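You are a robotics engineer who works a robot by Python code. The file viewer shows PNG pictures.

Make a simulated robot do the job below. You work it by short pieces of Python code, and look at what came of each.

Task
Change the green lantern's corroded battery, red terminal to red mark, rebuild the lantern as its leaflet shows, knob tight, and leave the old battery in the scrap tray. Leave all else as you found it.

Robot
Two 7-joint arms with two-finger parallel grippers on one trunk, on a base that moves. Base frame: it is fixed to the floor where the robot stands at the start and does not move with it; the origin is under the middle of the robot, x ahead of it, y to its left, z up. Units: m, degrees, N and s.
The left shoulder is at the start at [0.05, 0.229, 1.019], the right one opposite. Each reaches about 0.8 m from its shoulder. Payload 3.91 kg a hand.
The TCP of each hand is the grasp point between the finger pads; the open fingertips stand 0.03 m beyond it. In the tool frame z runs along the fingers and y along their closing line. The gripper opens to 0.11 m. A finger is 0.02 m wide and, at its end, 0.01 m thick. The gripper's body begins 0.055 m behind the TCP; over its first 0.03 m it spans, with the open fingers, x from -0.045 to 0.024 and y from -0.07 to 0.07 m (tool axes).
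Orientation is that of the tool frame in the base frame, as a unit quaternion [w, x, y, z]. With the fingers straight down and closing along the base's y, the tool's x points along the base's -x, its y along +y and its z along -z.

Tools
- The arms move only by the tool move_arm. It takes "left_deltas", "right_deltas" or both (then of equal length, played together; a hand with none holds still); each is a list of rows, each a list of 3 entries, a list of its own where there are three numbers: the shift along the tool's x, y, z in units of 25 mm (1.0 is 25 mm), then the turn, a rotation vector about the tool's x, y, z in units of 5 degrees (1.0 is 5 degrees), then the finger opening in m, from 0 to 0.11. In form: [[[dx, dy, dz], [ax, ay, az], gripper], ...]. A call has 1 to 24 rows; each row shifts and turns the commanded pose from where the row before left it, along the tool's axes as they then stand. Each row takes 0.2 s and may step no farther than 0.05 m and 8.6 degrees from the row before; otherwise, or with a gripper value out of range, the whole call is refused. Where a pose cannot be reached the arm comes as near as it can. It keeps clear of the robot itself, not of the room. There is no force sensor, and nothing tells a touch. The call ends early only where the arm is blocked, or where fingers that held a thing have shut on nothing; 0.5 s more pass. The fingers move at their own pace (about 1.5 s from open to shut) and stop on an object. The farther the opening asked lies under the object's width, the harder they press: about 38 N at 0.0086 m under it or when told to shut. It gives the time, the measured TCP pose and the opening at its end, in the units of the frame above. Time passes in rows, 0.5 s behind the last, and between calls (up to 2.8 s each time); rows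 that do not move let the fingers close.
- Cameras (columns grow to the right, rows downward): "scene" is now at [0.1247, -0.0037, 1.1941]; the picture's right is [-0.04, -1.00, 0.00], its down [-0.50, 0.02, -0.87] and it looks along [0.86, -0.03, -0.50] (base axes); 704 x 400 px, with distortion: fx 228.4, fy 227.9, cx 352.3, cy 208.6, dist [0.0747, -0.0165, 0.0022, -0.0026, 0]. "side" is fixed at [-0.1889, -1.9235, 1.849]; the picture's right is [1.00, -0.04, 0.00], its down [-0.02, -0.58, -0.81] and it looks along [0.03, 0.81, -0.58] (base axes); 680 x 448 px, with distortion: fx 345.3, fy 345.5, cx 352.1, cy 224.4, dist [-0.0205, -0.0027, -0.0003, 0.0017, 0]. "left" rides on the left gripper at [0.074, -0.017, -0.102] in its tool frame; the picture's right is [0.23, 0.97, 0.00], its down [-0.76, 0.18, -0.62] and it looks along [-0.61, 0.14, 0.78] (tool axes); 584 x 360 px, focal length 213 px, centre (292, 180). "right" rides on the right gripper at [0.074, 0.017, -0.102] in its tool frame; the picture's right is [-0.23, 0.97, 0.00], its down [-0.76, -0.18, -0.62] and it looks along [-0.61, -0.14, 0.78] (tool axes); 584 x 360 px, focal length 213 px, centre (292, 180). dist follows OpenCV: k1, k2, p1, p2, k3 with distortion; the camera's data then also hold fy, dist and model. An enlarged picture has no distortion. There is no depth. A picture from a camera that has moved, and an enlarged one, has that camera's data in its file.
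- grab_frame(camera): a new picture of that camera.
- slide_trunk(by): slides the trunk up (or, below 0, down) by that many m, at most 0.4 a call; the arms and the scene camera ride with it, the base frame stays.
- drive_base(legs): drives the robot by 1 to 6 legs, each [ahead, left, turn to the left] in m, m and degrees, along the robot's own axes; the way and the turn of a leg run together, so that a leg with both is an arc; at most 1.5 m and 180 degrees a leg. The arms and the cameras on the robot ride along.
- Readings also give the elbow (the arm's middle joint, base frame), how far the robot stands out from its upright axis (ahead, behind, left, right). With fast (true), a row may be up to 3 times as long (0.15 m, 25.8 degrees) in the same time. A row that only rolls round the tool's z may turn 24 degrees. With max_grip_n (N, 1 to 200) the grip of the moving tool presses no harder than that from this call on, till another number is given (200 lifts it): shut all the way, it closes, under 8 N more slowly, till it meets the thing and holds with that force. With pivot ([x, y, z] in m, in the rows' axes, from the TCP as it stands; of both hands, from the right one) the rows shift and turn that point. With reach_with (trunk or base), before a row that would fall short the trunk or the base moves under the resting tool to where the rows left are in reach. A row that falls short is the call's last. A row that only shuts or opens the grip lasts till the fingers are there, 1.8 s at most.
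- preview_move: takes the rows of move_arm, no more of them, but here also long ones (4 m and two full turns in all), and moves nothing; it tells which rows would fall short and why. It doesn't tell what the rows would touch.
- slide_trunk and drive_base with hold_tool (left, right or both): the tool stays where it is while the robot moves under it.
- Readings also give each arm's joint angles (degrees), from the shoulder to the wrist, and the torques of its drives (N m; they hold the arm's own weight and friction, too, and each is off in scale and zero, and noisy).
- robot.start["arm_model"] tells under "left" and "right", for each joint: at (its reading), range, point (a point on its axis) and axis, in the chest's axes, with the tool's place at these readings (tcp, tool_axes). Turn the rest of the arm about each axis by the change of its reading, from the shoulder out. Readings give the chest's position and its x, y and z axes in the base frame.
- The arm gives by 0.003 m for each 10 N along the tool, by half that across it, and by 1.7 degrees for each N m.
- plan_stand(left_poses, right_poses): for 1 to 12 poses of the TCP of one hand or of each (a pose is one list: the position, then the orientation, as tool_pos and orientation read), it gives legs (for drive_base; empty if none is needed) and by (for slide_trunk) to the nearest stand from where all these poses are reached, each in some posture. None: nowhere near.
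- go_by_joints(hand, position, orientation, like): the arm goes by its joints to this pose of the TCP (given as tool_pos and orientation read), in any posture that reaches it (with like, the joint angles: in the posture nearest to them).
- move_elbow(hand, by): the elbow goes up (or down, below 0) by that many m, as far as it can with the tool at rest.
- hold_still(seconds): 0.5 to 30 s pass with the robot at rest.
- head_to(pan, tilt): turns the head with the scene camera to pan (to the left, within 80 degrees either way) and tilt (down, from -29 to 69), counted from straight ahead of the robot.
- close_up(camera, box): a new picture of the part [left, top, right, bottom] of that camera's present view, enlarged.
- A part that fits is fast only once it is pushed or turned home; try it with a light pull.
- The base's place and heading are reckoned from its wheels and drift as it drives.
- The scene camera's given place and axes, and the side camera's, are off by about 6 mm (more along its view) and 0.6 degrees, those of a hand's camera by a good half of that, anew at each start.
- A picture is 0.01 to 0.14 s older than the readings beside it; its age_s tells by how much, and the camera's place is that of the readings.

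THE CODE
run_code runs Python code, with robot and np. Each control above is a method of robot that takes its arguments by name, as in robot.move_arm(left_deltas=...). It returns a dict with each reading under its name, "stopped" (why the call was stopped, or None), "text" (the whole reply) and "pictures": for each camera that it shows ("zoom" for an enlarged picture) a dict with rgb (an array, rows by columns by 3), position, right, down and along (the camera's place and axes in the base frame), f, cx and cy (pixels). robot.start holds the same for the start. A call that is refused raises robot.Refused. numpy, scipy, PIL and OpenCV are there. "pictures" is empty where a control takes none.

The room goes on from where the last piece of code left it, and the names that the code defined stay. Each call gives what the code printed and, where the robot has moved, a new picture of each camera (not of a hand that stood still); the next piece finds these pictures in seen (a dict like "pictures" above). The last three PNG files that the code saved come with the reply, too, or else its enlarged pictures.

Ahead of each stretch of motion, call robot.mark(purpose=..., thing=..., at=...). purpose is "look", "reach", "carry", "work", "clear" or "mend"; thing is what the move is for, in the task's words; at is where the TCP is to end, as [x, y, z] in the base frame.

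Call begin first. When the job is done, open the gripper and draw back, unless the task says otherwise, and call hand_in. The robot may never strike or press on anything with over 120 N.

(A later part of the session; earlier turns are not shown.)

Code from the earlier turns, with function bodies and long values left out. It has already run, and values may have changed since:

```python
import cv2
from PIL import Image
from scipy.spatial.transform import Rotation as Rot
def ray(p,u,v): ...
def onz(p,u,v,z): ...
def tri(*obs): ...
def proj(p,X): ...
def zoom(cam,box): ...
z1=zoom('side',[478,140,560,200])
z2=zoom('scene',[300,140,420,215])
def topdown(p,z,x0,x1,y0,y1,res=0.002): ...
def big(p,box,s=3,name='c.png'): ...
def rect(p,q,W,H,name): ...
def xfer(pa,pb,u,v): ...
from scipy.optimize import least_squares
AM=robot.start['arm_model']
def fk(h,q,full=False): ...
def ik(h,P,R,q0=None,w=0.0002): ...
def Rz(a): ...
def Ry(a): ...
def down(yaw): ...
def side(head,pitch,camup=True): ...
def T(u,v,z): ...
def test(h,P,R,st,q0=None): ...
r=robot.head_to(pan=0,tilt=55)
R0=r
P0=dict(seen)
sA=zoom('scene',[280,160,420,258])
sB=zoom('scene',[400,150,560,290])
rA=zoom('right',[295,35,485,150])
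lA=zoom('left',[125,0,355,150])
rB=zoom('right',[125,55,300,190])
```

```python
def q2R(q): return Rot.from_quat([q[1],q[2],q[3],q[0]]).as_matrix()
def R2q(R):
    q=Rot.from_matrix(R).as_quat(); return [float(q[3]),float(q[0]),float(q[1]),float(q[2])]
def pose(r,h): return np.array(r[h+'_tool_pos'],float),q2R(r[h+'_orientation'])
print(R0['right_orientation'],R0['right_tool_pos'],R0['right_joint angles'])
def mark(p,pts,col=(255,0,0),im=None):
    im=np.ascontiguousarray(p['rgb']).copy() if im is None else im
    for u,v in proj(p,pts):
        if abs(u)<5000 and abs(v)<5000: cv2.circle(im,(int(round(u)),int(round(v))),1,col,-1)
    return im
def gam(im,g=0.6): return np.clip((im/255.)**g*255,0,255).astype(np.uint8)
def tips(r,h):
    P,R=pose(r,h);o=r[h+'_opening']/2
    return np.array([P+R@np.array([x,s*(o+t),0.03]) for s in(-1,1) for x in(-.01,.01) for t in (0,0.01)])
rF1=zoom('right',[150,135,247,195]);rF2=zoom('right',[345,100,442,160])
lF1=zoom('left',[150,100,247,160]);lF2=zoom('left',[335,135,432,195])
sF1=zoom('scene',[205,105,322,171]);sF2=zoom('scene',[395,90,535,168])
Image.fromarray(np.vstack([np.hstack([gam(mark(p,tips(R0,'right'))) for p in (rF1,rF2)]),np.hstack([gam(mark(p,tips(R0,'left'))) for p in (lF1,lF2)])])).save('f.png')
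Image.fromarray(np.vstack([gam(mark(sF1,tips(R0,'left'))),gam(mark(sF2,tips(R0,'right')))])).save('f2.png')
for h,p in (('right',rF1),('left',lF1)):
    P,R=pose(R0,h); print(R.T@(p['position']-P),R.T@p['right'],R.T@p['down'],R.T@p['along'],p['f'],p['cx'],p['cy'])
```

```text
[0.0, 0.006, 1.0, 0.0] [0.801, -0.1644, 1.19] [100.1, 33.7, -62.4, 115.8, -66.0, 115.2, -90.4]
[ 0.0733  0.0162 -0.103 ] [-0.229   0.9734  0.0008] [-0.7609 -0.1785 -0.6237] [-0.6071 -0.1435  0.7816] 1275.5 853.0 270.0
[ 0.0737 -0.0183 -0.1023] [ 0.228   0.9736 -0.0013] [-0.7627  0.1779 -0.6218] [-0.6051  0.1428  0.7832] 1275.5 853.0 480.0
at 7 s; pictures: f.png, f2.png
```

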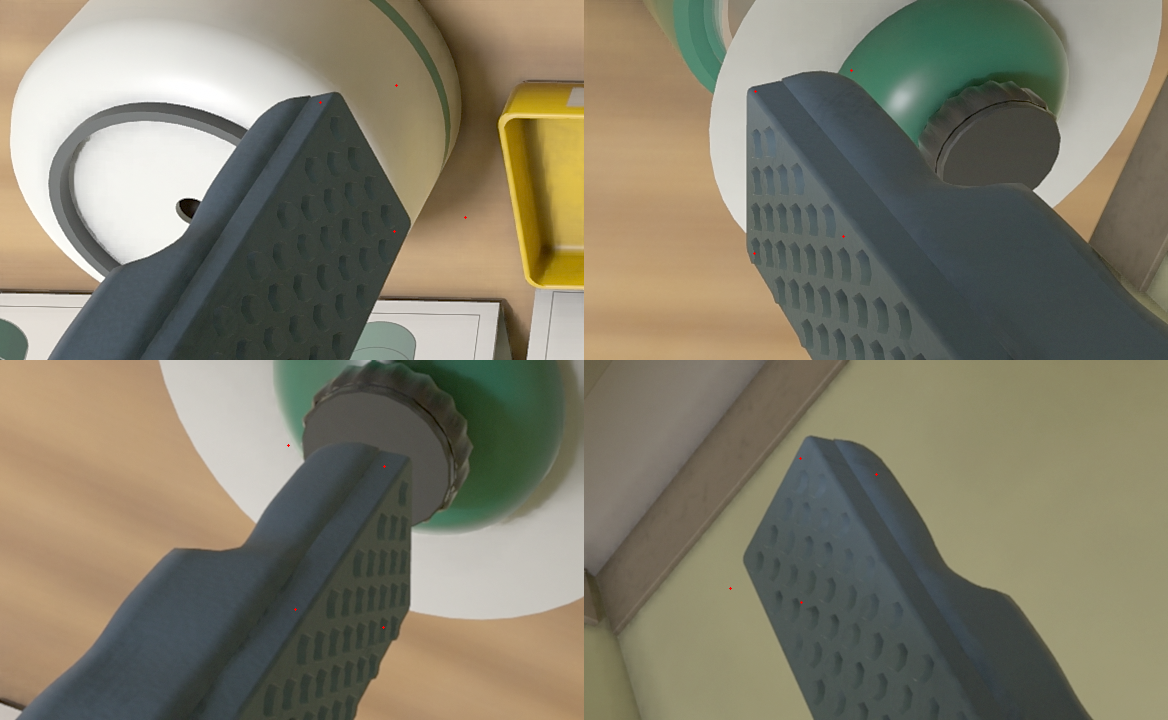

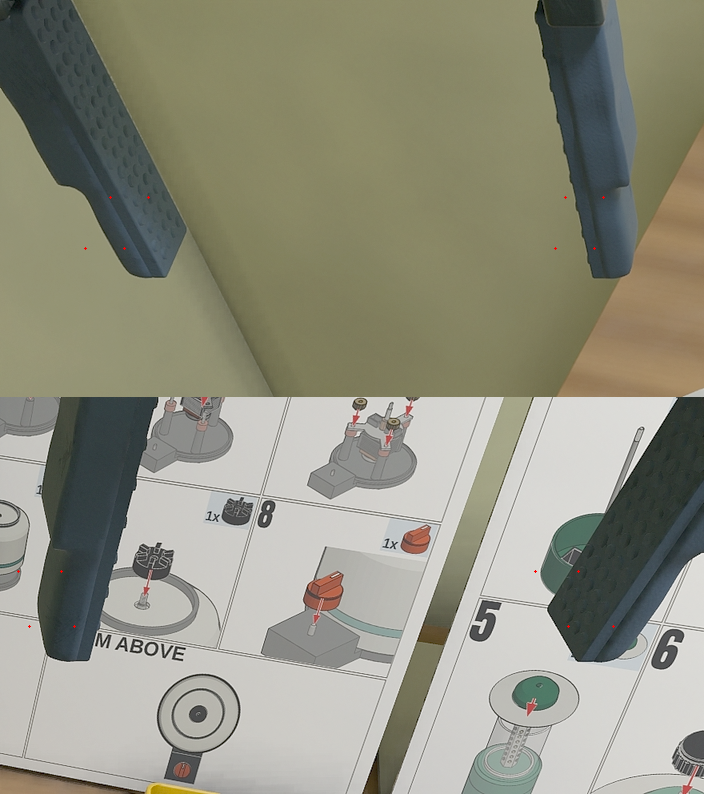

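```python
for h in('left','right'):
    p=robot.start['pictures'][h]; P=np.array(AM[h]['tcp'])+[0,0,1.019];R=np.array(AM[h]['tool_axes']).T
    print(h,R.T@(p['position']-P),R.T@p['right'],R.T@p['down'],R.T@p['along'],p['f'])
    P,R=pose(robot.start,h); print('  reading',R.T@(p['position']-P))
rF3=zoom('right',[470,95,567,155])
lB=zoom('left',[20,60,182,160])
dA=zoom('side',[500,185,613,260])
Image.fromarray(np.vstack([gam(mark(rF3,tips(R0,'left'))),lB['rgb']])).save('f.png')
Image.fromarray(dA['rgb']).save('f2.png')
dB=zoom('side',[470,110,583,185])
Image.fromarray(gam(mark(dB,np.r_[tips(R0,'left'),tips(R0,'right')]))).save('f3.png')
```

```text
left [ 0.0748 -0.016  -0.1014] [0.2274 0.9739 0.0015] [-0.7606  0.1785 -0.6242] [-0.6081  0.1409  0.7812] 212.6
  reading [ 0.0758 -0.016  -0.1007]
right [ 0.074   0.0197 -0.1022] [-0.2269  0.974   0.0009] [-0.7613 -0.1768 -0.6238] [-0.6074 -0.1422  0.7816] 212.6
  reading [ 0.0735  0.0178 -0.1029]
at 7 s; pictures: f.png, f2.png, f3.png
```

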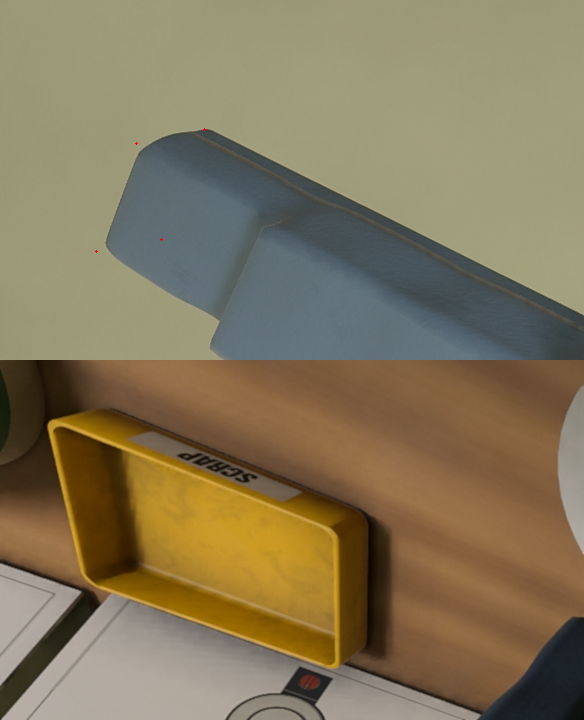

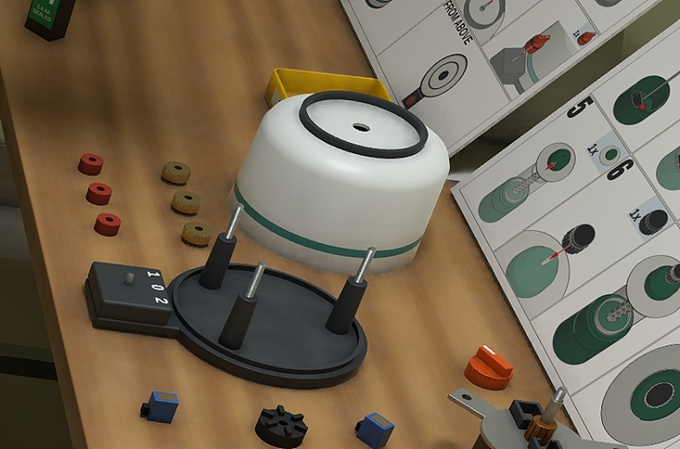

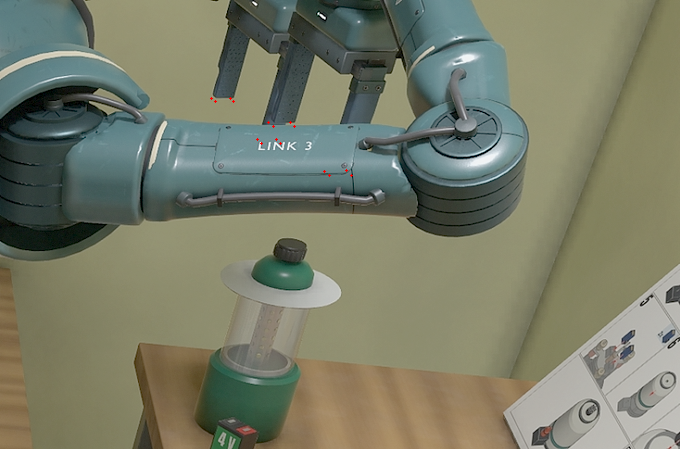

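```python
def orth(M):
    U,_,V=np.linalg.svd(M); return U@V
MNT={'left':(np.array([0.074,-0.017,-0.102]),orth(np.array([[0.228,0.9737,0],[-0.7614,0.178,-0.6234],[-0.607,0.142,0.782]]).T)),
     'right':(np.array([0.074,0.017,-0.102]),orth(np.array([[-0.228,0.9737,0],[-0.7614,-0.178,-0.6234],[-0.607,-0.142,0.782]]).T))}
def campose(p): return np.array(p['position'],float),orth(np.array([p['right'],p['down'],p['along']]).T)
def tool_from(r,pics,h):
    P,R=pose(r,h)
    if pics is None or h not in pics: return P,R
    c,Rc=campose(pics[h]); R2=Rc@MNT[h][1].T; P2=c-R2@MNT[h][0]
    return (P+P2)/2,orth(R+R2)
ST={0:{h:tool_from(R0,P0,h) for h in('left','right')}}
FIX={'scene':campose(P0['scene']),'side':campose(P0['side'])}
PAR={};PRI={}
def par(n,v,s=None):
    PAR[n]=np.array(v,float)
    if s is not None: PRI[n]=(np.array(v,float),np.array(s,float))
d=np.radians
par('scene',[0]*6,[.006]*3+[d(.6)]*3);par('side',[0]*6,[.02]*3+[d(1.)]*3)
for h in('left','right'):
    par(h,[0]*6,[.003]*3+[d(.35)]*3); par((h,0),[0]*6,[.0007]*3+[d(.12)]*3)
par('tip',[0.009,0.0005,0.03],[.001,.0007,.0007])
def app(PR,e): return PR[0]+PR[1]@e[:3],PR[1]@Rot.from_rotvec(e[3:]).as_matrix()
def toolp(h,s,V=None):
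    V=V or PAR
    return app(ST[s][h],V[(h,s)]) if (h,s) in V else ST[s][h]
def camp(c,s,V=None):
    V=V or PAR
    if c in FIX: return app(ST[s].get(c,FIX[c]),V[c])
    P,R=toolp(c,s,V); m,Rm=app(MNT[c],V[c]); return P+R@m,R@Rm
def cal(p,c,s):
    o,R=camp(c,s); q=dict(p); q.update(position=o,right=R[:,0],down=R[:,1],along=R[:,2]); return q
def nrm(p,u,v):
    q=dict(p);q.update(position=np.zeros(3),right=[1,0,0],down=[0,1,0],along=[0,0,1]); dd=ray(q,u,v)[1]; return dd[:2]/dd[2]
OBS=[];COBS=[]
def ob(c,s,p,sig=1.0,**pts):
    for n,(u,v) in pts.items(): OBS.append((c,s,n,nrm(p,u,v),p['f']/sig))
def obtip(c,s,p,h,sx,sy,u,v,op=0.1099,sig=2.0): OBS.append((c,s,('tip',h,sx,sy,op),nrm(p,u,v),p['f']/sig))
def getpt(n,s,V):
    if isinstance(n,tuple):
        _,h,sx,sy,op=n; P,R=toolp(h,s,V); t=V['tip']; return P+R@np.array([sx*t[0],sy*(op/2+t[1]),t[2]])
    if n=='knobtop': return np.r_[V['axis'],V['c_knobtop'][0]]
    return V[n]
def circ_res(o,R,xy,cen,z,rad):
    def g(xy):
        D=np.c_[xy,np.ones(len(xy))]@R.T; X=o+D*((z-o[2])/D[:,2])[:,None]
        return np.linalg.norm(X[:,:2]-cen,axis=1)-rad
    e=g(xy);gx=(g(xy+[1e-5,0])-e)/1e-5;gy=(g(xy+[0,1e-5])-e)/1e-5
    return e/np.hypot(gx,gy)
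def solve(verbose=True):
    for c,s,n,xy,w in OBS:
        if isinstance(n,str) and n not in PAR and n!='knobtop':
            A=np.zeros((3,3));b=np.zeros(3)
            for c2,s2,n2,xy2,_ in OBS:
                if n2==n:
                    o,R=camp(c2,s2);dd=R@np.r_[xy2,1];dd/=np.linalg.norm(dd);M=np.eye(3)-np.outer(dd,dd);A+=M;b+=M@o
            par(n,np.linalg.solve(A,b))
    ks=list(PAR);ix=np.cumsum([0]+[len(PAR[k]) for k in ks])
    def un(x): return {k:x[ix[i]:ix[i+1]] for i,k in enumerate(ks)}
    def f(x):
        V=un(x);C={};out=[]
        for c,s,n,xy,w in OBS:
            if (c,s) not in C: C[c,s]=camp(c,s,V)
            o,R=C[c,s];X=R.T@(getpt(n,s,V)-o);out.append((X[:2]/X[2]-xy)*w)
        for c,s,n,xy,w in COBS:
            if (c,s) not in C: C[c,s]=camp(c,s,V)
            o,R=C[c,s];out.append(circ_res(o,R,xy,V[n[0]],V[n[1]][0],V[n[1]][1])*w)
        for k,(m,sg) in PRI.items(): out.append((V[k]-m)/sg)
        return np.concatenate(out)
    so=least_squares(f,np.concatenate([PAR[k] for k in ks]),x_scale=1e-3,loss='soft_l1',f_scale=2.0)
    PAR.update(un(so.x)); sd=un(np.sqrt(np.diag(np.linalg.pinv(so.jac.T@so.jac))))
    e=so.fun
    for i,o in enumerate(OBS):
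        if np.hypot(*e[2*i:2*i+2])>2: print('res',o[:3],e[2*i:2*i+2])
    print('rms',np.sqrt(np.mean(e**2)))
    if verbose:
        for k in ks: print(k,PAR[k],'+-',sd[k])
    return sd
obtip('right',0,rF1,'right',1,-1,336,92);obtip('right',0,rF1,'right',-1,-1,412,222)
obtip('right',0,rF2,'right',1,1,163,88);obtip('right',0,rF2,'right',-1,1,163,252,sig=3)
obtip('left',0,lF1,'left',1,-1,411,95);obtip('left',0,lF1,'left',-1,-1,411,246,sig=3)
obtip('left',0,lF2,'left',1,1,221,75);obtip('left',0,lF2,'left',-1,1,158,198)
obtip('scene',0,sF1,'left',1,1,165,278,sig=1);obtip('scene',0,sF1,'left',-1,1,186,229,sig=1);obtip('scene',0,sF1,'left',1,-1,593,278,sig=1)
obtip('scene',0,sF2,'right',1,1,89,264,sig=1);obtip('scene',0,sF2,'right',1,-1,576,265,sig=1);obtip('scene',0,sF2,'right',-1,-1,547,212,sig=1)
obtip('right',0,rF3,'left',1,-1,206,128)
ob('scene',0,sA,bred=(502.5,297.5),bgrey=(473.5,309),corner=(6,313),knobtop=(280.5,58))
ob('right',0,rA,bred=(62.5,144),bgrey=(90,123),corner=(546.5,35.5),knobtop=(366.5,281))
ob('left',0,lA,bred=(78,49),bgrey=(108.5,41),corner=(546.5,190))
ob('scene',0,sB,n1=(379.5,255),n2=(436,267),n3=(495,279.5),m1=(384,331.5),m2=(445,345),m3=(508.5,359),hole=(469,107),tFL=(187,112),tFR=(318,134),tBR=(317,67),tBL=(199,48))
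ob('right',0,rB,n1=(263.5,139.5),n2=(206.5,138),n3=(149,137),m1=(242.5,43.5),m2=(179.5,42),m3=(116.5,40.5),tFL=(478,266),tFR=(347,264),tBR=(358,342),tBL=(479,343))
ob('left',0,lB,sig=2,tFL=(337,171),tFR=(48,63),tBR=(84,222),tBL=(337,308))
ob('side',0,dA,n1=(178,166.5),n2=(188,196.5),n3=(198.5,228),m1=(91.5,159),m2=(99.5,188),m3=(108,218.5),hole=(361,127))
ob('side',0,z1,bred=(281,313),bgrey=(262,302),corner=(147,204),knobtop=(338.5,80))
par('axis',[0.9,-0.007]);par('c_knobtop',[0.99,0.014],[.05,.05])
sd=solve()
```

```text
res ('scene', 0, 'tFL') [ 2.0837 -0.4288]
rms 0.5188894317856475
scene [-0.0056 -0.0052 -0.0079  0.0024 -0.0014 -0.0024] +- [0.001  0.0015 0.0013 0.004  0.0023 0.0018]
side [-0.0005 -0.0055  0.0042 -0.0058  0.0019 -0.0047] +- [0.0107 0.0117 0.0119 0.004  0.0043 0.0056]
left [-0.0035  0.0029 -0.006  -0.0023  0.0003  0.0093] +- [0.0006 0.0008 0.0009 0.004  0.0032 0.0019]
('left', 0) [ 0.0001 -0.0002 -0.0001  0.     -0.     -0.0006] +- [0.0006 0.0007 0.0006 0.0019 0.002  0.0019]
right [ 0.0033  0.0001  0.0055 -0.0004 -0.0009 -0.0016] +- [0.0005 0.0007 0.0008 0.0037 0.0028 0.0016]
('right', 0) [-0.0001  0.0001  0.0002 -0.0001 -0.0001  0.0006] +- [0.0006 0.0007 0.0006 0.0019 0.002  0.0018]
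tip [0.0096 0.001  0.0302] +- [0.0001 0.0002 0.0007]
axis [ 0.9052 -0.0009] +- [0.0013 0.0008]
c_knobtop [0.9906 0.014 ] +- [0.0018 0.05  ]
bred [ 0.8461 -0.1267  0.8452] +- [0.0013 0.0009 0.0023]
bgrey [ 0.8382 -0.1083  0.8453] +- [0.0013 0.0009 0.0022]
corner [0.8739 0.1975 0.78  ] +- [0.0017 0.0017 0.003 ]
n1 [ 0.8518 -0.3906  0.7982] +- [0.0017 0.0021 0.0027]
n2 [ 0.8391 -0.4382  0.7978] +- [0.0017 0.0023 0.0028]
n3 [ 0.8262 -0.4863  0.7975] +- [0.0018 0.0026 0.0028]
m1 [ 0.7797 -0.3707  0.7949] +- [0.0016 0.002  0.0028]
m2 [ 0.7668 -0.4183  0.7952] +- [0.0017 0.0022 0.0028]
m3 [ 0.754  -0.4661  0.7954] +- [0.0017 0.0025 0.0028]
hole [ 0.9528 -0.464   0.8872] +- [0.002  0.0024 0.0025]
tFL [ 1.0103 -0.2394  0.8151] +- [0.0027 0.002  0.004 ]
tFR [ 0.981  -0.3656  0.8127] +- [0.0028 0.0029 0.0042]
tBR [ 1.0752 -0.3937  0.8108] +- [0.0037 0.0034 0.0047]
tBL [ 1.1031 -0.2661  0.8153] +- [0.0038 0.0024 0.0045]
at 7 s; pictures: none, as the robot has not moved
```

```python
from scipy.ndimage import map_coordinates, gaussian_filter
def circ(cen,z,rad,n=48):
    a=np.linspace(0,2*np.pi,n,endpoint=False); return np.c_[cen[0]+rad*np.cos(a),cen[1]+rad*np.sin(a),np.full(n,z)]
def edges(p,cen,z,rad,w=5,n=60,thr=6,keep=None):
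    uv=proj(p,circ(cen,z,rad,n));t=np.roll(uv,-1,0)-np.roll(uv,1,0);nn=np.c_[t[:,1],-t[:,0]];nn/=np.linalg.norm(nn,axis=1)[:,None]
    im=gaussian_filter(p['rgb'].astype(float),(0.7,0.7,0));s=np.arange(-w,w+.01,.25);out=[]
    H,W=im.shape[:2]
    for i,(a,b) in enumerate(zip(uv,nn)):
        if not(w<a[0]<W-w and w<a[1]<H-w): continue
        if keep is not None and not keep(a[0],a[1]): continue
        q=a+s[:,None]*b;pr=np.stack([map_coordinates(im[...,c],[q[:,1],q[:,0]],order=1) for c in range(3)],1)
        g=np.linalg.norm(pr[4:]-pr[:-4],axis=1);k=g.argmax()
        if g[k]>thr and 0<k<len(g)-1: out.append(q[k+2]+0.5)
    return np.array(out)
def cob(c,s,p,names,uv,sig=1.5): COBS.append((c,s,names,np.array([nrm(p,*a) for a in uv]),p['f']/sig))
def fitzr(p,uv,cen,z0,r0):
    xy=np.array([nrm(p,*a) for a in uv]);o,R=campose(p)
    return least_squares(lambda x:circ_res(o,R,xy,cen,x[0],x[1])*p['f'],[z0,r0],x_scale=1e-3).x
cs,cr,cl,cd=cal(sA,'scene',0),cal(rA,'right',0),cal(lA,'left',0),cal(z1,'side',0)
AX=PAR['axis']
zr=fitzr(cs,[(179,115),(394,113),(286,200),(250,38)],AX,0.95,0.057);print(zr)
par('c_hat',zr)
for c,p in (('scene',cs),('right',cr),('left',cl),('side',cd)):
    e=edges(p,AX,*zr,w=5); print(c,len(e)); cob(c,0,p,('axis','c_hat'),e,2.0)
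e=edges(cs,AX,0.9906,0.0135,w=3);cob('scene',0,cs,('axis','c_knobtop'),e,3.0)
sd=solve(False)
for k in('axis','c_hat','c_knobtop','corner','bred','bgrey','scene','left','right','side'): print(k,PAR[k],sd[k])
cs,cr,cl,cd=cal(sA,'scene',0),cal(rA,'right',0),cal(lA,'left',0),cal(z1,'side',0)
AX=PAR['axis'].copy()
pts=np.vstack([circ(AX,*PAR['c_hat']),circ(AX,*PAR['c_knobtop'],24),circ(AX,0.78,0.045)])
Image.fromarray(np.vstack([gam(mark(cr,pts)),gam(mark(cl,pts))])).save('f.png')
Image.fromarray(np.vstack([gam(mark(cs,pts))[:,:680],gam(mark(cd,pts))])).save('f2.png')
```

```text
[0.9499 0.0589]
scene 60
right 39
left 54
side 58
res ('right', 0, 'knobtop') [-0.6979  2.6844]
res ('scene', 0, 'tFL') [ 2.1077 -0.4069]
rms 0.5013024104383004
axis [ 0.9063 -0.0007] [0.001  0.0007]
c_hat [0.9468 0.0589] [0.0014 0.0002]
c_knobtop [0.9897 0.0141] [0.0013 0.0004]
corner [0.8736 0.1977 0.7799] [0.0015 0.0016 0.0025]
bred [ 0.8458 -0.1266  0.8451] [0.0012 0.0009 0.002 ]
bgrey [ 0.838  -0.1081  0.8452] [0.0011 0.0008 0.0019]
scene [-0.0054 -0.0055 -0.0079  0.0015 -0.0019 -0.0021] [0.0009 0.0013 0.0013 0.0032 0.0021 0.0017]
left [-0.0036  0.003  -0.0059 -0.0014  0.0006  0.0094] [0.0005 0.0007 0.0009 0.0035 0.0029 0.0018]
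right [ 0.0033  0.0002  0.0056  0.0008 -0.0007 -0.0018] [0.0005 0.0007 0.0008 0.0033 0.0026 0.0016]
side [ 0.0021 -0.0091  0.0003 -0.0059 -0.0004 -0.0008] [0.0086 0.009  0.0105 0.0034 0.0033 0.0037]
at 7 s; pictures: f.png, f2.png
```

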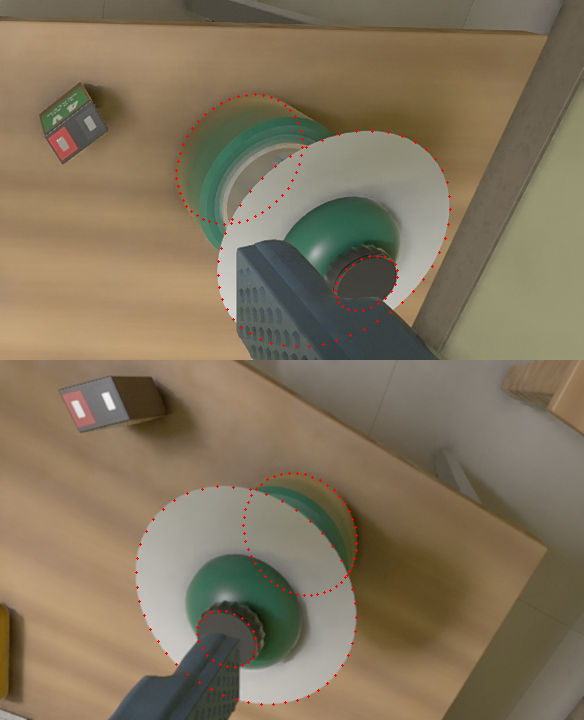

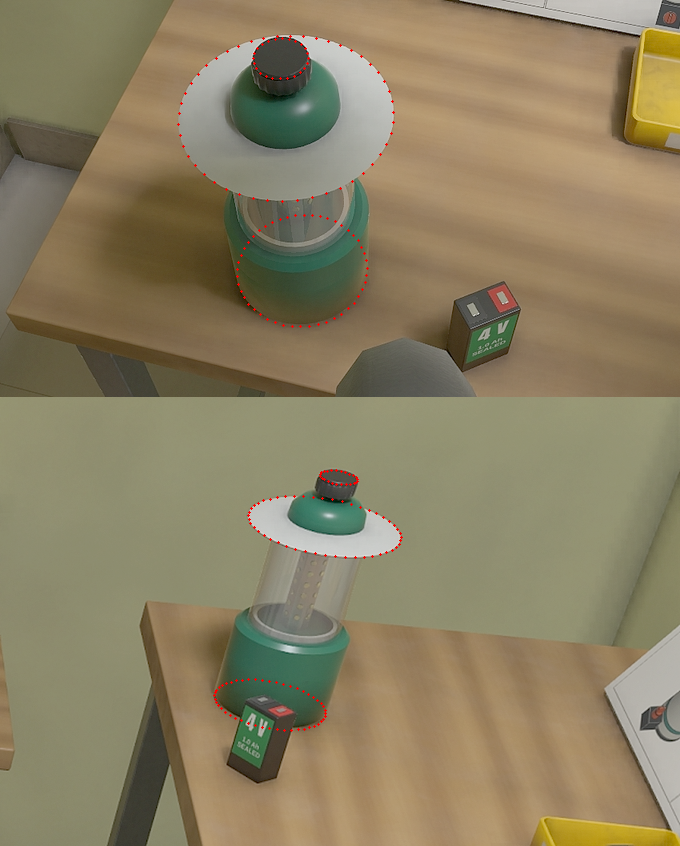

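```python
o,R=app(campose(z2),PAR['scene']); c2=dict(z2); c2.update(position=o,right=R[:,0],down=R[:,1],along=R[:,2])
L=lambda u,v:(170+u/3,20+v/3)
hatp=[L(44,265),L(574,265),L(310,350),L(150,334),L(470,333)];kp=[L(307,44),L(307,85),L(243,65),L(371,65)];bp=[L(318,1003)]
def f(x):
    return np.concatenate([circ_res(o+x,R,np.array([nrm(c2,*a) for a in pp]),AX,*zr_)*1210 for pp,zr_ in((hatp,PAR['c_hat']),(kp,PAR['c_knobtop']),(bp,(0.78,0.044)))]+[x/0.02])
s=least_squares(f,np.zeros(3),x_scale=1e-3);print(s.x,s.fun);c2['position']=o+s.x
def prof(u,v):
    o_,d_=ray(c2,*L(u,v)); n=np.r_[AX-o_[:2],0];n/=np.linalg.norm(n); t=((np.r_[AX,0]-o_)@n)/(d_@n);X=o_+t*d_; return round(np.linalg.norm(X[:2]-AX),4),round(X[2],4)
def front(u,v,rad):
    o_,d_=ray(c2,*L(u,v)); n=np.r_[AX-o_[:2],0];n/=np.linalg.norm(n); t=((np.r_[AX,0]-o_)@n-rad)/(d_@n);return round((o_+t*d_)[2],4)
for n,a,b,fr in (('knob band',(237,100),(377,100),(308,144)),('dome',(177,222),(442,222),(310,277)),('dome sh',(178,197),(441,197),(310,245)),('dome2',(212,150),(408,150),(310,190)),('globe',(158,620),(472,620),(315,695)),('ring',(176,620),(457,620),(315,680)),('cover',(121,660),(510,660),(317,734)),('col',(266,500),(362,500),(315,650)),('cup',(133,905),(505,905),(318,1003))):
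    pa,pb=prof(*a),prof(*b); print(n,pa,pb,front(*fr,(pa[0]+pb[0])/2))
print(front(310,151,0.008))
big({'rgb':gam(z2['rgb'],0.45)},(215,25,335,125),8,'f.png')
big({'rgb':gam(z1['rgb'],0.45)},(275,60,395,160),8,'f2.png')
```

```text
[-0.0029  0.0009 -0.    ] [ 0.2719  0.1381  0.7604  0.6172  1.2028  1.8805  0.1014 -0.1077 -0.1113
 -1.0559 -0.1451  0.0454 -0.0015]
knob band (np.float64(0.0153), np.float64(0.9826)) (np.float64(0.0152), np.float64(0.9824)) 0.9772
dome (np.float64(0.0293), np.float64(0.9555)) (np.float64(0.0295), np.float64(0.955)) 0.9524
dome sh (np.float64(0.0289), np.float64(0.9612)) (np.float64(0.0293), np.float64(0.9607)) 0.9593
dome2 (np.float64(0.0211), np.float64(0.9716)) (np.float64(0.022), np.float64(0.9713)) 0.9691
globe (np.float64(0.0369), np.float64(0.8599)) (np.float64(0.0369), np.float64(0.859)) 0.8571
ring (np.float64(0.0327), np.float64(0.8599)) (np.float64(0.0334), np.float64(0.859)) 0.8591
cover (np.float64(0.046), np.float64(0.8498)) (np.float64(0.046), np.float64(0.8486)) 0.8517
col (np.float64(0.0109), np.float64(0.8897)) (np.float64(0.0112), np.float64(0.8894)) 0.8567
cup (np.float64(0.0457), np.float64(0.7843)) (np.float64(0.0456), np.float64(0.7828)) 0.7818
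0.9736
at 7 s; pictures: f.png, f2.png
```

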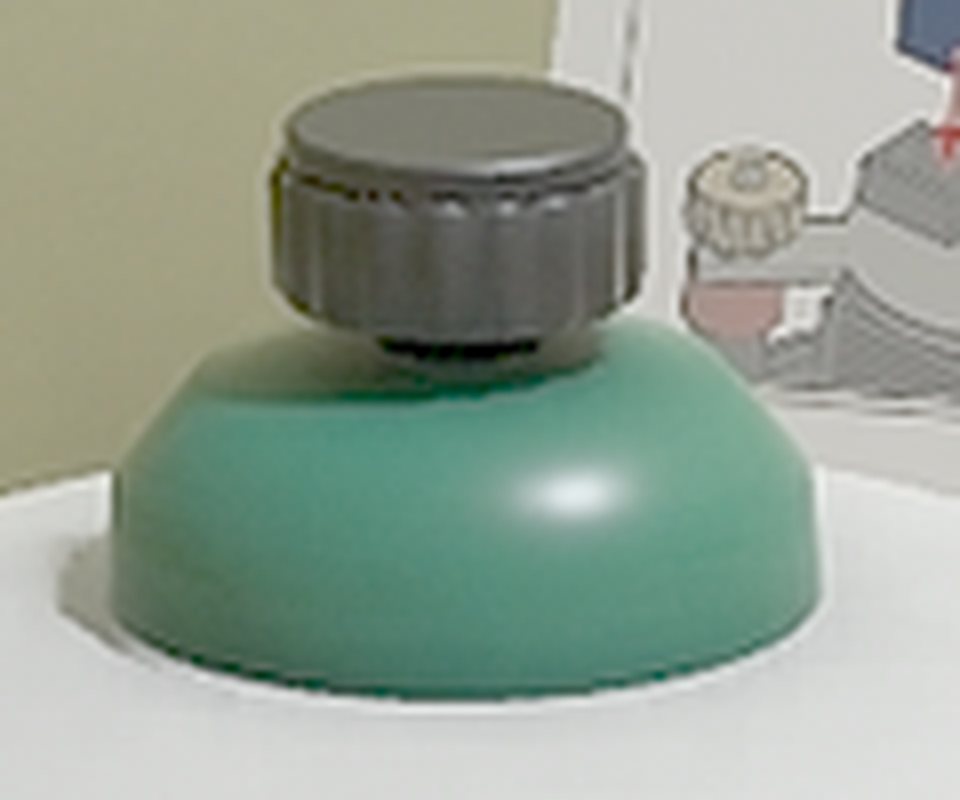

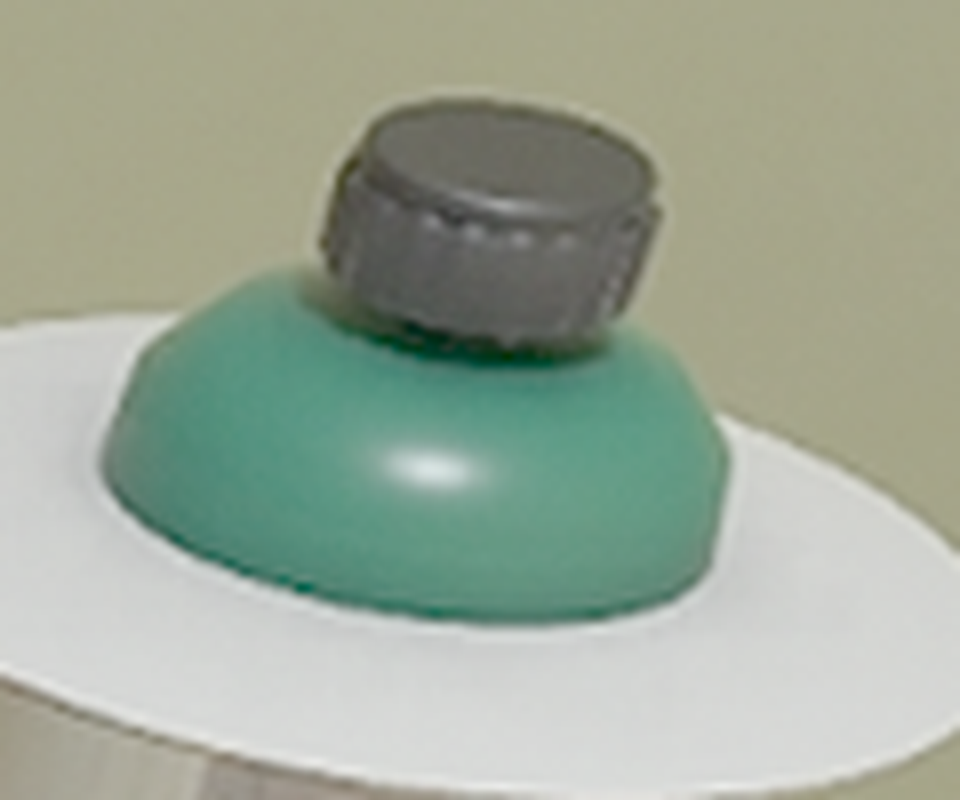

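```python
from scipy.spatial.transform import Slerp
from scipy.ndimage import gaussian_filter1d
CMD={h:[*toolp(h,0),0.11] for h in('left','right')}
LOG=[]
def path(h,wps,n=None,v=0.035,w=7.5,blend=0.02,ease=True,start=None):
    """wps: (P,R,g[,slow]); returns poses on a blended path"""
    P,R,g=start or CMD[h]; Ps=[P];Qs=[Rot.from_matrix(R).as_quat()];Gs=[g];K=40
    for wp in wps:
        P2=np.array(wp[0],float);R2=R if wp[1] is None else wp[1];g2=g if wp[2] is None else wp[2]
        vv=wp[3] if len(wp)>3 else v
        ang=np.degrees(Rot.from_matrix(R2@R.T).magnitude())
        m=max(2,int(K*max(np.linalg.norm(P2-P)/vv,ang/w)))
        t=np.linspace(0,1,m+1)[1:]
        qs=Slerp([0,1],Rot.from_matrix([R,R2]))(t).as_quat()
        for a,q in zip(t,qs):
            Ps.append(P+(P2-P)*a);Qs.append(q if q@Qs[-1]>0 else -q);Gs.append(g+(g2-g)*a)
        P,R,g=P2,R2,g2
    A=np.c_[np.array(Ps),np.array(Qs),Gs]
    if len(wps)>1 and blend>0:
        sg=K*blend/v;pad=min(len(A)-1,int(4*sg)+1)
        B=np.vstack([2*A[0]-A[pad:0:-1],A,2*A[-1]-A[-2:-pad-2:-1]])
        B=gaussian_filter1d(B,sg,axis=0,mode='nearest')[pad:pad+len(A)];B[-1]=A[-1];B[:,7]=A[:,7];A=B
    tot=(len(A)-1)/K
    if n is None: n=int(np.ceil(tot+(1.0 if ease else 0)))
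    wt=np.ones(n)
    if ease and n>2: wt[0]=0.6;wt[-1]=0.4
    s=np.cumsum(wt)/wt.sum()*(len(A)-1)
    out=[]
    for x in s:
        a=np.array([np.interp(x,np.arange(len(A)),A[:,k]) for k in range(8)])
        out.append([a[:3],Rot.from_quat(a[3:7]).as_matrix(),float(np.clip(a[7],0,0.11))])
    return out
def rows(h,poses):
    P,R,g=CMD[h];out=[]
    for P2,R2,g2 in poses:
        out.append([(R.T@(P2-P)/0.025).tolist(),(np.degrees(Rot.from_matrix(R.T@R2).as_rotvec())/5).tolist(),float(g2)]);P,R=P2,R2
    return out
def go(left=None,right=None,preview=False,**kw):
    global LAST
    a={};ps={'left':left,'right':right}
    n=max(len(p) for p in ps.values() if p)
    for h,p in ps.items():
        if p: ps[h]=p+[p[-1]]*(n-len(p)); a[h+'_deltas']=rows(h,ps[h])
    if preview: print(n,'rows:',robot.preview_move(**a)['text']);return
    r=robot.move_arm(**a,**kw);LAST=r
    for h,p in ps.items():
        if p: CMD[h]=list(p[-1])
    print('t',r['time'],'rows',n,'stopped',r['stopped'],'chest z',r['chest position'][2])
    for h in ps:
        P,R=tool_from(r,r['pictures'],h);e=P-CMD[h][0];er=np.degrees(Rot.from_matrix(R@CMD[h][1].T).as_rotvec())
        LOG.append((h,r['time'],CMD[h][0].copy(),e,er,bool(ps[h])))
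        if ps[h]: print(' ',h,P,'err mm',np.round(e*1000,1),'deg',np.round(er,2),'open',r[h+'_opening'],'\n    q',r[h+'_joint angles'],'tq',r[h+'_joint torques'])
    if r['stopped']: print(r['text']); raise RuntimeError('stopped')
    return r
def grip(h,g): return [[CMD[h][0],CMD[h][1],g]]
def at(z,xy=None): return np.r_[AX if xy is None else xy,z]
RH=side(-80,22); HOLD=at(0.807)-0.015*RH[:,2]; hd=np.array([np.cos(d(-80)),np.sin(d(-80)),0])
sl=Slerp([0,1],Rot.from_matrix([CMD['left'][1],RH]));print(np.degrees(Rot.from_matrix(RH@CMD['left'][1].T).magnitude()),HOLD)
pl=path('left',[([0.875,0.15,1.03],sl(0.4).as_matrix(),None),(HOLD-0.125*hd+[0,0,0.06],RH,None),(HOLD-0.07*hd+[0,0,0.02],RH,None,0.02)],n=24)
Pr=CMD['right'][0];E=at(1.07)
pr=path('right',[(Pr+(E-Pr)*0.45,down(-95),0.085),(E,down(-190),0.06)],n=24)
for h,ps in(('left',pl),('right',pr)):
    q=R0[h+'_joint angles']
    for k,(P,R,g) in enumerate(ps):
        q,e,a=ik(h,Rz(0.8)@(P-[0.472,-0.042,1.189]),Rz(0.8)@R,q)
        if k%3==2: print(h,P,np.round(q),round(e,4))
go(pl,pr,preview=True)
```

```text
116.2152907501267 [0.9039 0.013  0.8126]
left [0.8697 0.1093 1.0904] [ 112.   47. -100.  111.  115.  -85.   75.] 0.0
left [0.8729 0.134  1.0537] [ 99.  56. -94. 110. 116. -82.  79.] 0.0
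left [0.8757 0.1485 1.0152] [ 82.  63. -83. 108. 118. -76.  83.] 0.0
left [0.8776 0.145  0.9735] [ 60.  64. -67. 106. 118. -69.  88.] 0.0
left [0.8795 0.1413 0.9317] [ 33.  61. -45. 104. 117. -64.  93.] 0.0
left [0.8814 0.1375 0.8901] [ 10.  50. -24. 101. 111. -63.  99.] 0.0
left [0.8862 0.1133 0.8558] [  5.  38. -18.  97. 103. -63. 101.] 0.0
left [0.8917 0.0819 0.8326] [  6.  32. -20.  94.  98. -63. 101.] 0.0
right [ 0.8122 -0.148   1.178 ] [ 132.   34. -102.  114.  -53.   88.  -83.] 0.0
right [ 0.8245 -0.1287  1.1638] [ 130.   30. -103.  112.  -55.   86.  -58.] 0.0
right [ 0.8369 -0.1094  1.1496] [ 127.   27. -103.  109.  -57.   84.  -33.] 0.0
right [ 0.8495 -0.0896  1.1352] [ 124.   23. -103.  105.  -59.   83.   -7.] 0.0
right [ 0.8643 -0.0664  1.1181] [ 121.   18. -104.  101.  -61.   82.   17.] 0.0
right [ 0.8793 -0.0429  1.1009] [ 118.   13. -104.   96.  -64.   81.   42.] 0.0
right [ 0.8943 -0.0195  1.0837] [ 114.    9. -103.   90.  -66.   81.   66.] 0.0
right [ 0.9063 -0.0007  1.07  ] [ 111.    5. -103.   85.  -68.   82.   85.] 0.0
24 rows: every row is in reach
at 7 s; pictures: scene, side
```

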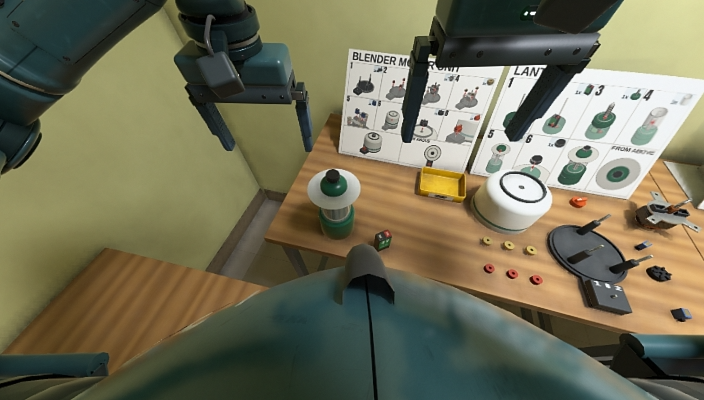

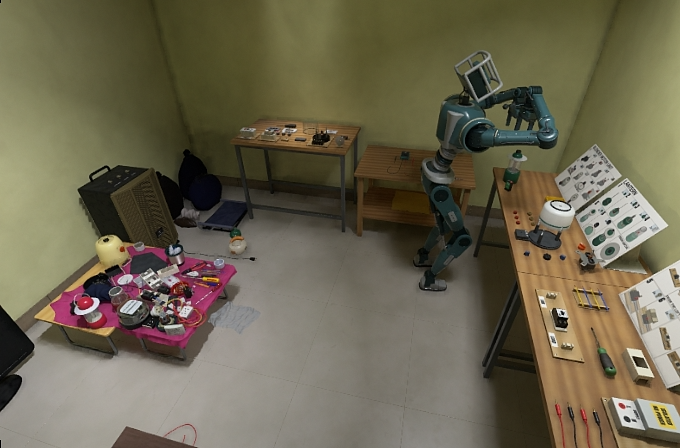

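```python
robot.mark(purpose='reach',thing='lantern base (left hand) and knob (right hand)',at=HOLD.tolist())
r=go(pl,pr)
def state(r,k=None):
    k=max(ST)+1 if k is None else k
    ST[k]={h:tool_from(r,r['pictures'],h) for h in('left','right')}
    if abs(r['chest position'][2]-1.189)>0.003 : ST[k]['scene']=(FIX['scene'][0]+[0,0,r['chest position'][2]-1.189],FIX['scene'][1]);print('trunk moved')
    return k
k=state(r)
lz1=zoom('left',[130,0,454,200]);rz1=zoom('right',[195,20,420,160]);sz1=zoom('scene',[215,140,410,250])
pts=np.vstack([circ(AX,*PAR['c_hat']),circ(AX,*PAR['c_knobtop'],24),circ(AX,0.78,0.044),circ(AX,0.851,0.046)])
Image.fromarray(np.vstack([gam(mark(cal(lz1,'left',k),pts)),gam(mark(cal(rz1,'right',k),pts))])).save('f.png')
Image.fromarray(gam(mark(cal(sz1,'scene',k),np.vstack([pts,tips(r,'left'),tips(r,'right')])))).save('f2.png')
```

```text
t 12.3 rows 24 stopped None chest z 1.1887
  left [0.8911 0.0822 0.8332] err mm [-0.6  0.3  0.6] deg [-0.02  0.1  -0.28] open 0.1099 
    q [34.7, 53.7, -69.0, 93.4, 139.6, -35.9, 81.6] tq [9.88, 4.81, 3.48, 3.26, 0.62, -0.09, 0.02]
  right [ 0.9053 -0.0011  1.0702] err mm [-1.  -0.4  0.2] deg [ 0.1  -0.12 -0.21] open 0.0598 
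    q [115.5, 3.8, -108.6, 84.5, -62.3, 77.3, 82.7] tq [16.23, 1.33, 5.77, -1.68, 0.0, 0.11, -0.06]
at 12 s; pictures: scene, right, left, side, f.png, f2.png
```

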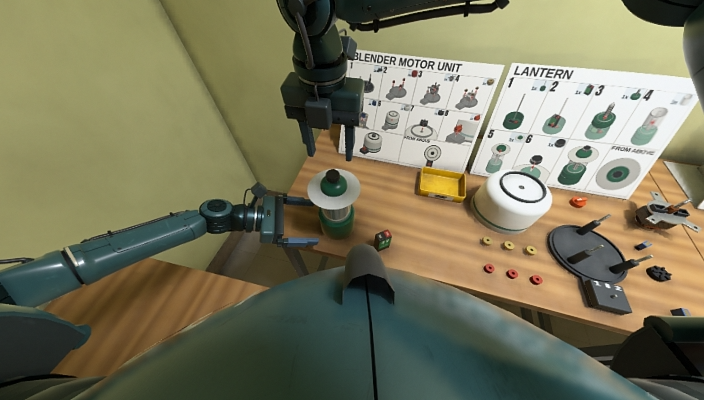

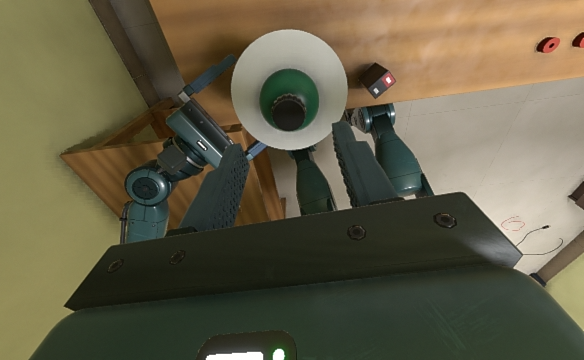

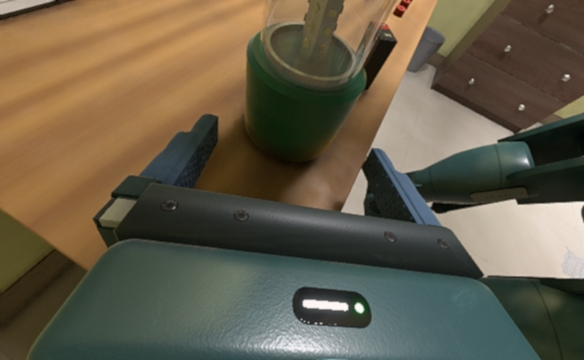

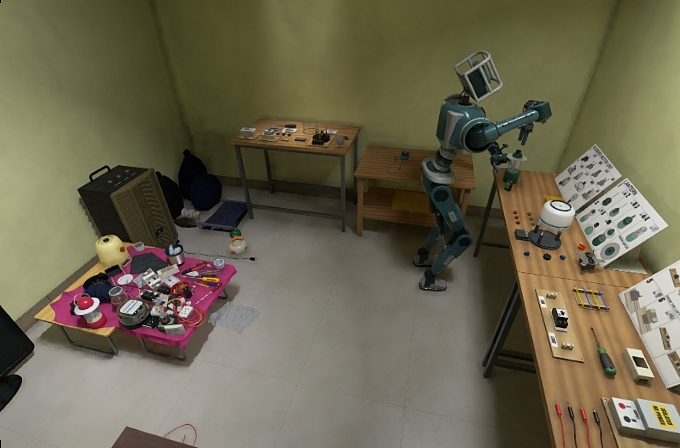

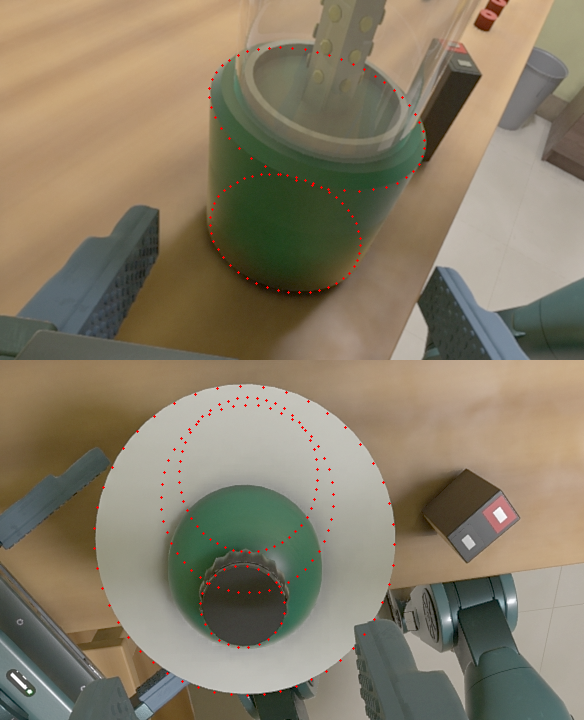

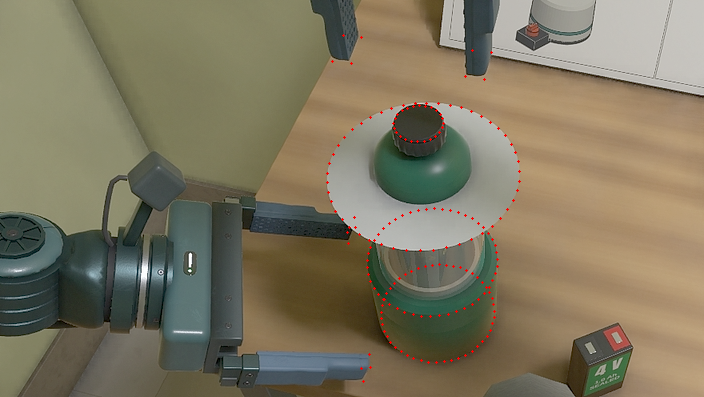

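```python
for h in('left','right'): par((h,k),[0]*6,[.0007]*3+[d(.12)]*3)
c=cal(rz1,'right',k)
cob('right',k,c,('axis','c_hat'),edges(c,AX,*PAR['c_hat'],w=5),2.0)
ob('right',k,rz1,bred=(499.5,155),bgrey=(468.5,182),knobtop=(243.5,245.5))
obtip('right',k,rz1,'right',1,1,354,264,op=0.0598)
sd=solve(False)
for n in('axis','c_hat','c_knobtop','corner','bred','bgrey',('right',k)): print(n,PAR[n],sd[n])
AX=PAR['axis'].copy()
HOLD=at(0.807)-0.015*RH[:,2]
CMD['left'][0]=CMD['left'][0]+np.array([-0.0003,0.00015,0.0003]);CMD['right'][0]=CMD['right'][0]+np.array([-0.0005,-0.0002,0.0001])
pl=path('left',[(HOLD,RH,0.11)],n=9)
pr=path('right',[(at(1.032),down(-255),0.05)],n=9)
r=go(pl,pr)
r=go(grip('left',0.0))
k=state(r)
lz2=zoom('left',[130,0,454,200]);rz2=zoom('right',[220,80,382,180]);sz2=zoom('scene',[250,145,420,245])
pts=np.vstack([circ(AX,*PAR['c_hat']),circ(AX,*PAR['c_knobtop'],24),circ(AX,0.78,0.044),circ(AX,0.851,0.046)])
Image.fromarray(np.vstack([gam(mark(cal(lz2,'left',k),pts)),gam(mark(cal(rz2,'right',k),pts))])).save('f.png')
Image.fromarray(gam(mark(cal(sz2,'scene',k),np.vstack([pts,tips(r,'left'),tips(r,'right')])))).save('f2.png')
```

```text
res ('right', 0, 'knobtop') [-0.9021  2.5664]
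res ('scene', 0, 'tFL') [ 2.0621 -0.4106]
rms 0.4799638229947075
axis [ 0.9065 -0.0008] [0.0005 0.0005]
c_hat [0.9465 0.0589] [0.0011 0.0002]
c_knobtop [0.9892 0.0141] [0.0011 0.0004]
corner [0.8739 0.198  0.7793] [0.001  0.0013 0.0022]
bred [ 0.8462 -0.1266  0.8441] [0.0007 0.0007 0.0016]
bgrey [ 0.8384 -0.1082  0.8442] [0.0007 0.0007 0.0016]
('right', 1) [ 0.     -0.0005 -0.0004 -0.0006  0.0001  0.    ] [0.0006 0.0005 0.0006 0.0019 0.002  0.002 ]
t 14.6 rows 9 stopped None chest z 1.1882
  left [0.9044 0.0128 0.8108] err mm [ 0.4 -0.1 -1.8] deg [-0.02  0.1  -0.28] open 0.1099 
    q [38.3, 42.8, -74.5, 88.5, 135.1, -29.5, 85.5] tq [10.56, 2.9, 3.38, 3.54, 0.57, -0.09, 0.01]
  right [ 0.9081 -0.0021  1.0313] err mm [ 1.6 -1.3 -0.7] deg [0.16 0.02 0.11] open 0.0499 
    q [118.3, 0.5, -118.9, 85.4, -56.7, 67.5, 144.9] tq [17.3, 1.36, 4.77, -1.68, -0.1, 0.03, 0.05]
t 15.7 rows 1 stopped None chest z 1.1882
  left [0.9048 0.0129 0.8109] err mm [ 0.8  0.  -1.7] deg [-0.02  0.1  -0.28] open 0.0901 
    q [38.3, 42.8, -74.5, 88.5, 135.0, -29.4, 85.5] tq [10.53, 2.4, 3.46, 3.39, 0.65, -0.11, -0.06]
at 16 s; pictures: scene, right, left, side, f.png, f2.png
```

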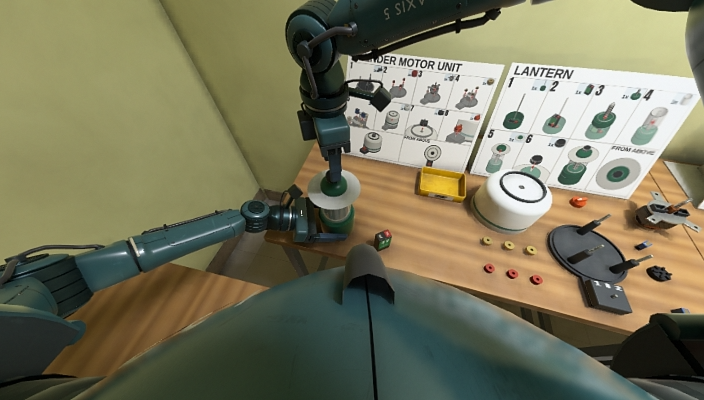

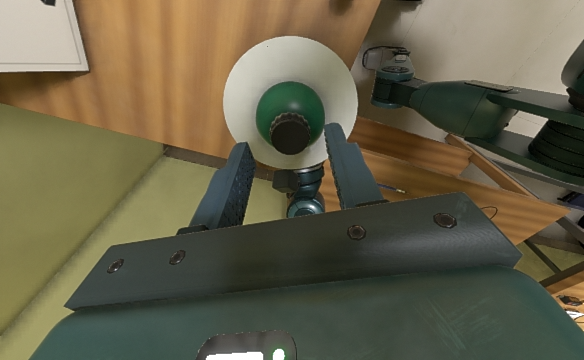

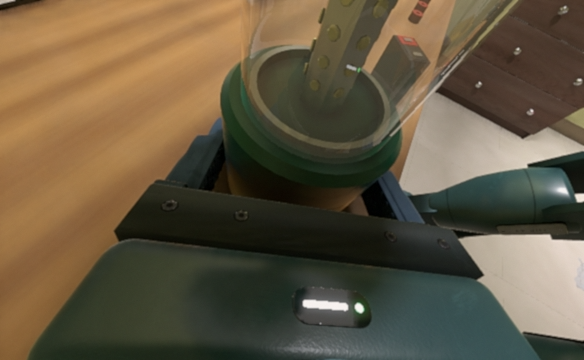

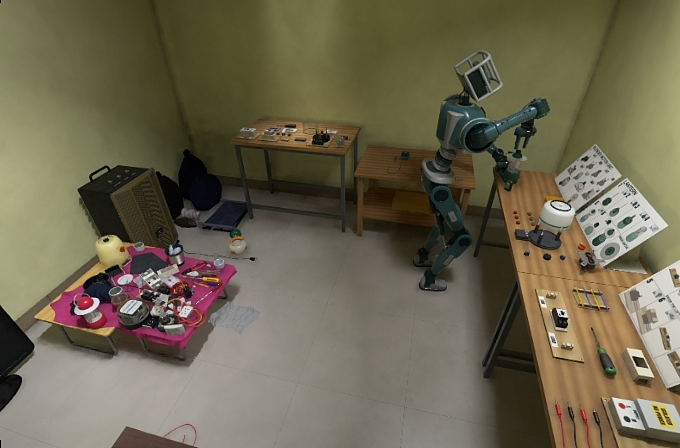

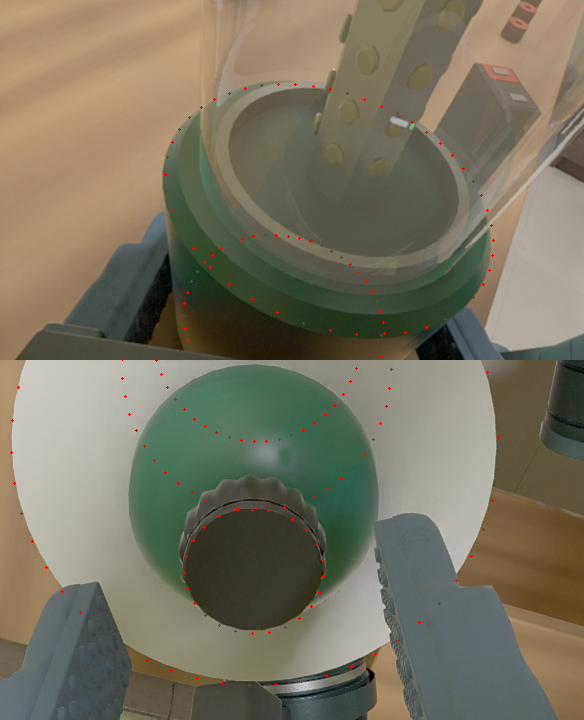

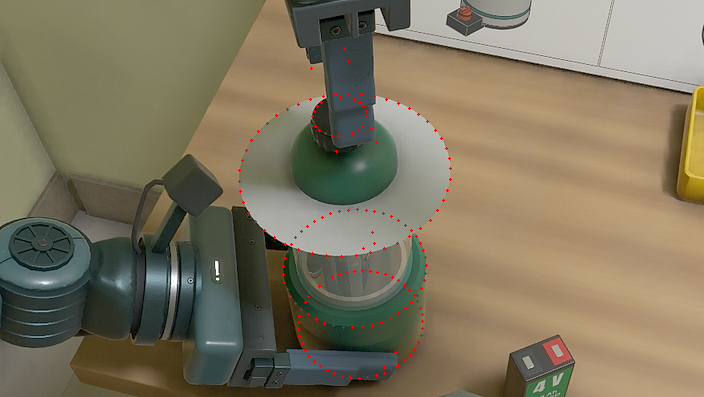

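```python
def calcmd(p,h,PR=None):
    P,R=(CMD[h][:2] if PR is None else PR); m,Rm=app(MNT[h],PAR[h]); o,Rc=P+R@m,R@Rm
    q=dict(p); q.update(position=o,right=Rc[:,0],down=Rc[:,1],along=Rc[:,2]); return q
def fitc(p,cen,z,rad,free='xy',w=6,n=90,it=2,keep=None,thr=6,pts=None):
    x=np.array([cen[0],cen[1],z,rad],float);ix=[i for i,ch in enumerate('xyzr') if ch in free];o,R=campose(p)
    for j in range(it):
        e=edges(p,x[:2],x[2],x[3],w=w if j==0 else 3,n=n,keep=keep,thr=thr) if pts is None else pts
        xy=np.array([nrm(p,*a) for a in e])
        def f(a):
            y=x.copy();y[ix]=a;return circ_res(o,R,xy,y[:2],y[2],y[3])*p['f']
        s=least_squares(f,x[ix],x_scale=1e-3,loss='cauchy',f_scale=0.7);x[ix]=s.x
    return x,len(e),round(float(np.median(np.abs(s.fun))),2)
np.set_printoptions(precision=4,suppress=True)
c=calcmd(rz2,'right')
print('hat',fitc(c,AX,*PAR['c_hat'],'xyz',w=10));print('knob',fitc(c,AX+[-.001,.001],0.9892,0.0138,'xyr',w=5))
def fkw(h,r):
    P,R=fk(h,r[h+'_joint angles']); return Rz(-0.75)@P+[0.472,-0.042,1.189],Rz(-0.75)@R
print(fkw('right',r)[0],fkw('right',R0)[0],toolp('right',0)[0],fkw('right',{'right_joint angles':[115.5, 3.8, -108.6, 84.5, -62.3, 77.3, 82.7]})[0],toolp('right',1)[0])
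print(r['right_tool_pos'],tool_from(r,{'right':rz2},'right')[0])
print('scene hat',fitc(cal(sz2,'scene',k),AX,*PAR['c_hat'],'xy'),fitc(cal(sz1,'scene',k),AX,*PAR['c_hat'],'xy'))
dz=zoom('side',[465,125,578,200])
```

```text
hat (array([0.905 , 0.0001, 0.9455, 0.0589]), 48, 0.14)
knob (array([ 0.905 , -0.0001,  0.9892,  0.0142]), 67, 0.37)
[ 0.909  -0.0018  1.0329] [ 0.8024 -0.1647  1.1898] [ 0.8014 -0.1651  1.1899] [ 0.9069 -0.0006  1.0704] [ 0.9054 -0.0006  1.0706]
[0.9081, -0.0022, 1.0314] [ 0.9079 -0.0019  1.0325]
scene hat (array([ 0.9064, -0.001 ,  0.9465,  0.0589]), 81, 0.19) (array([ 0.9064, -0.001 ,  0.9465,  0.0589]), 89, 0.17)
at 16 s; pictures: 046_zoom.png
```

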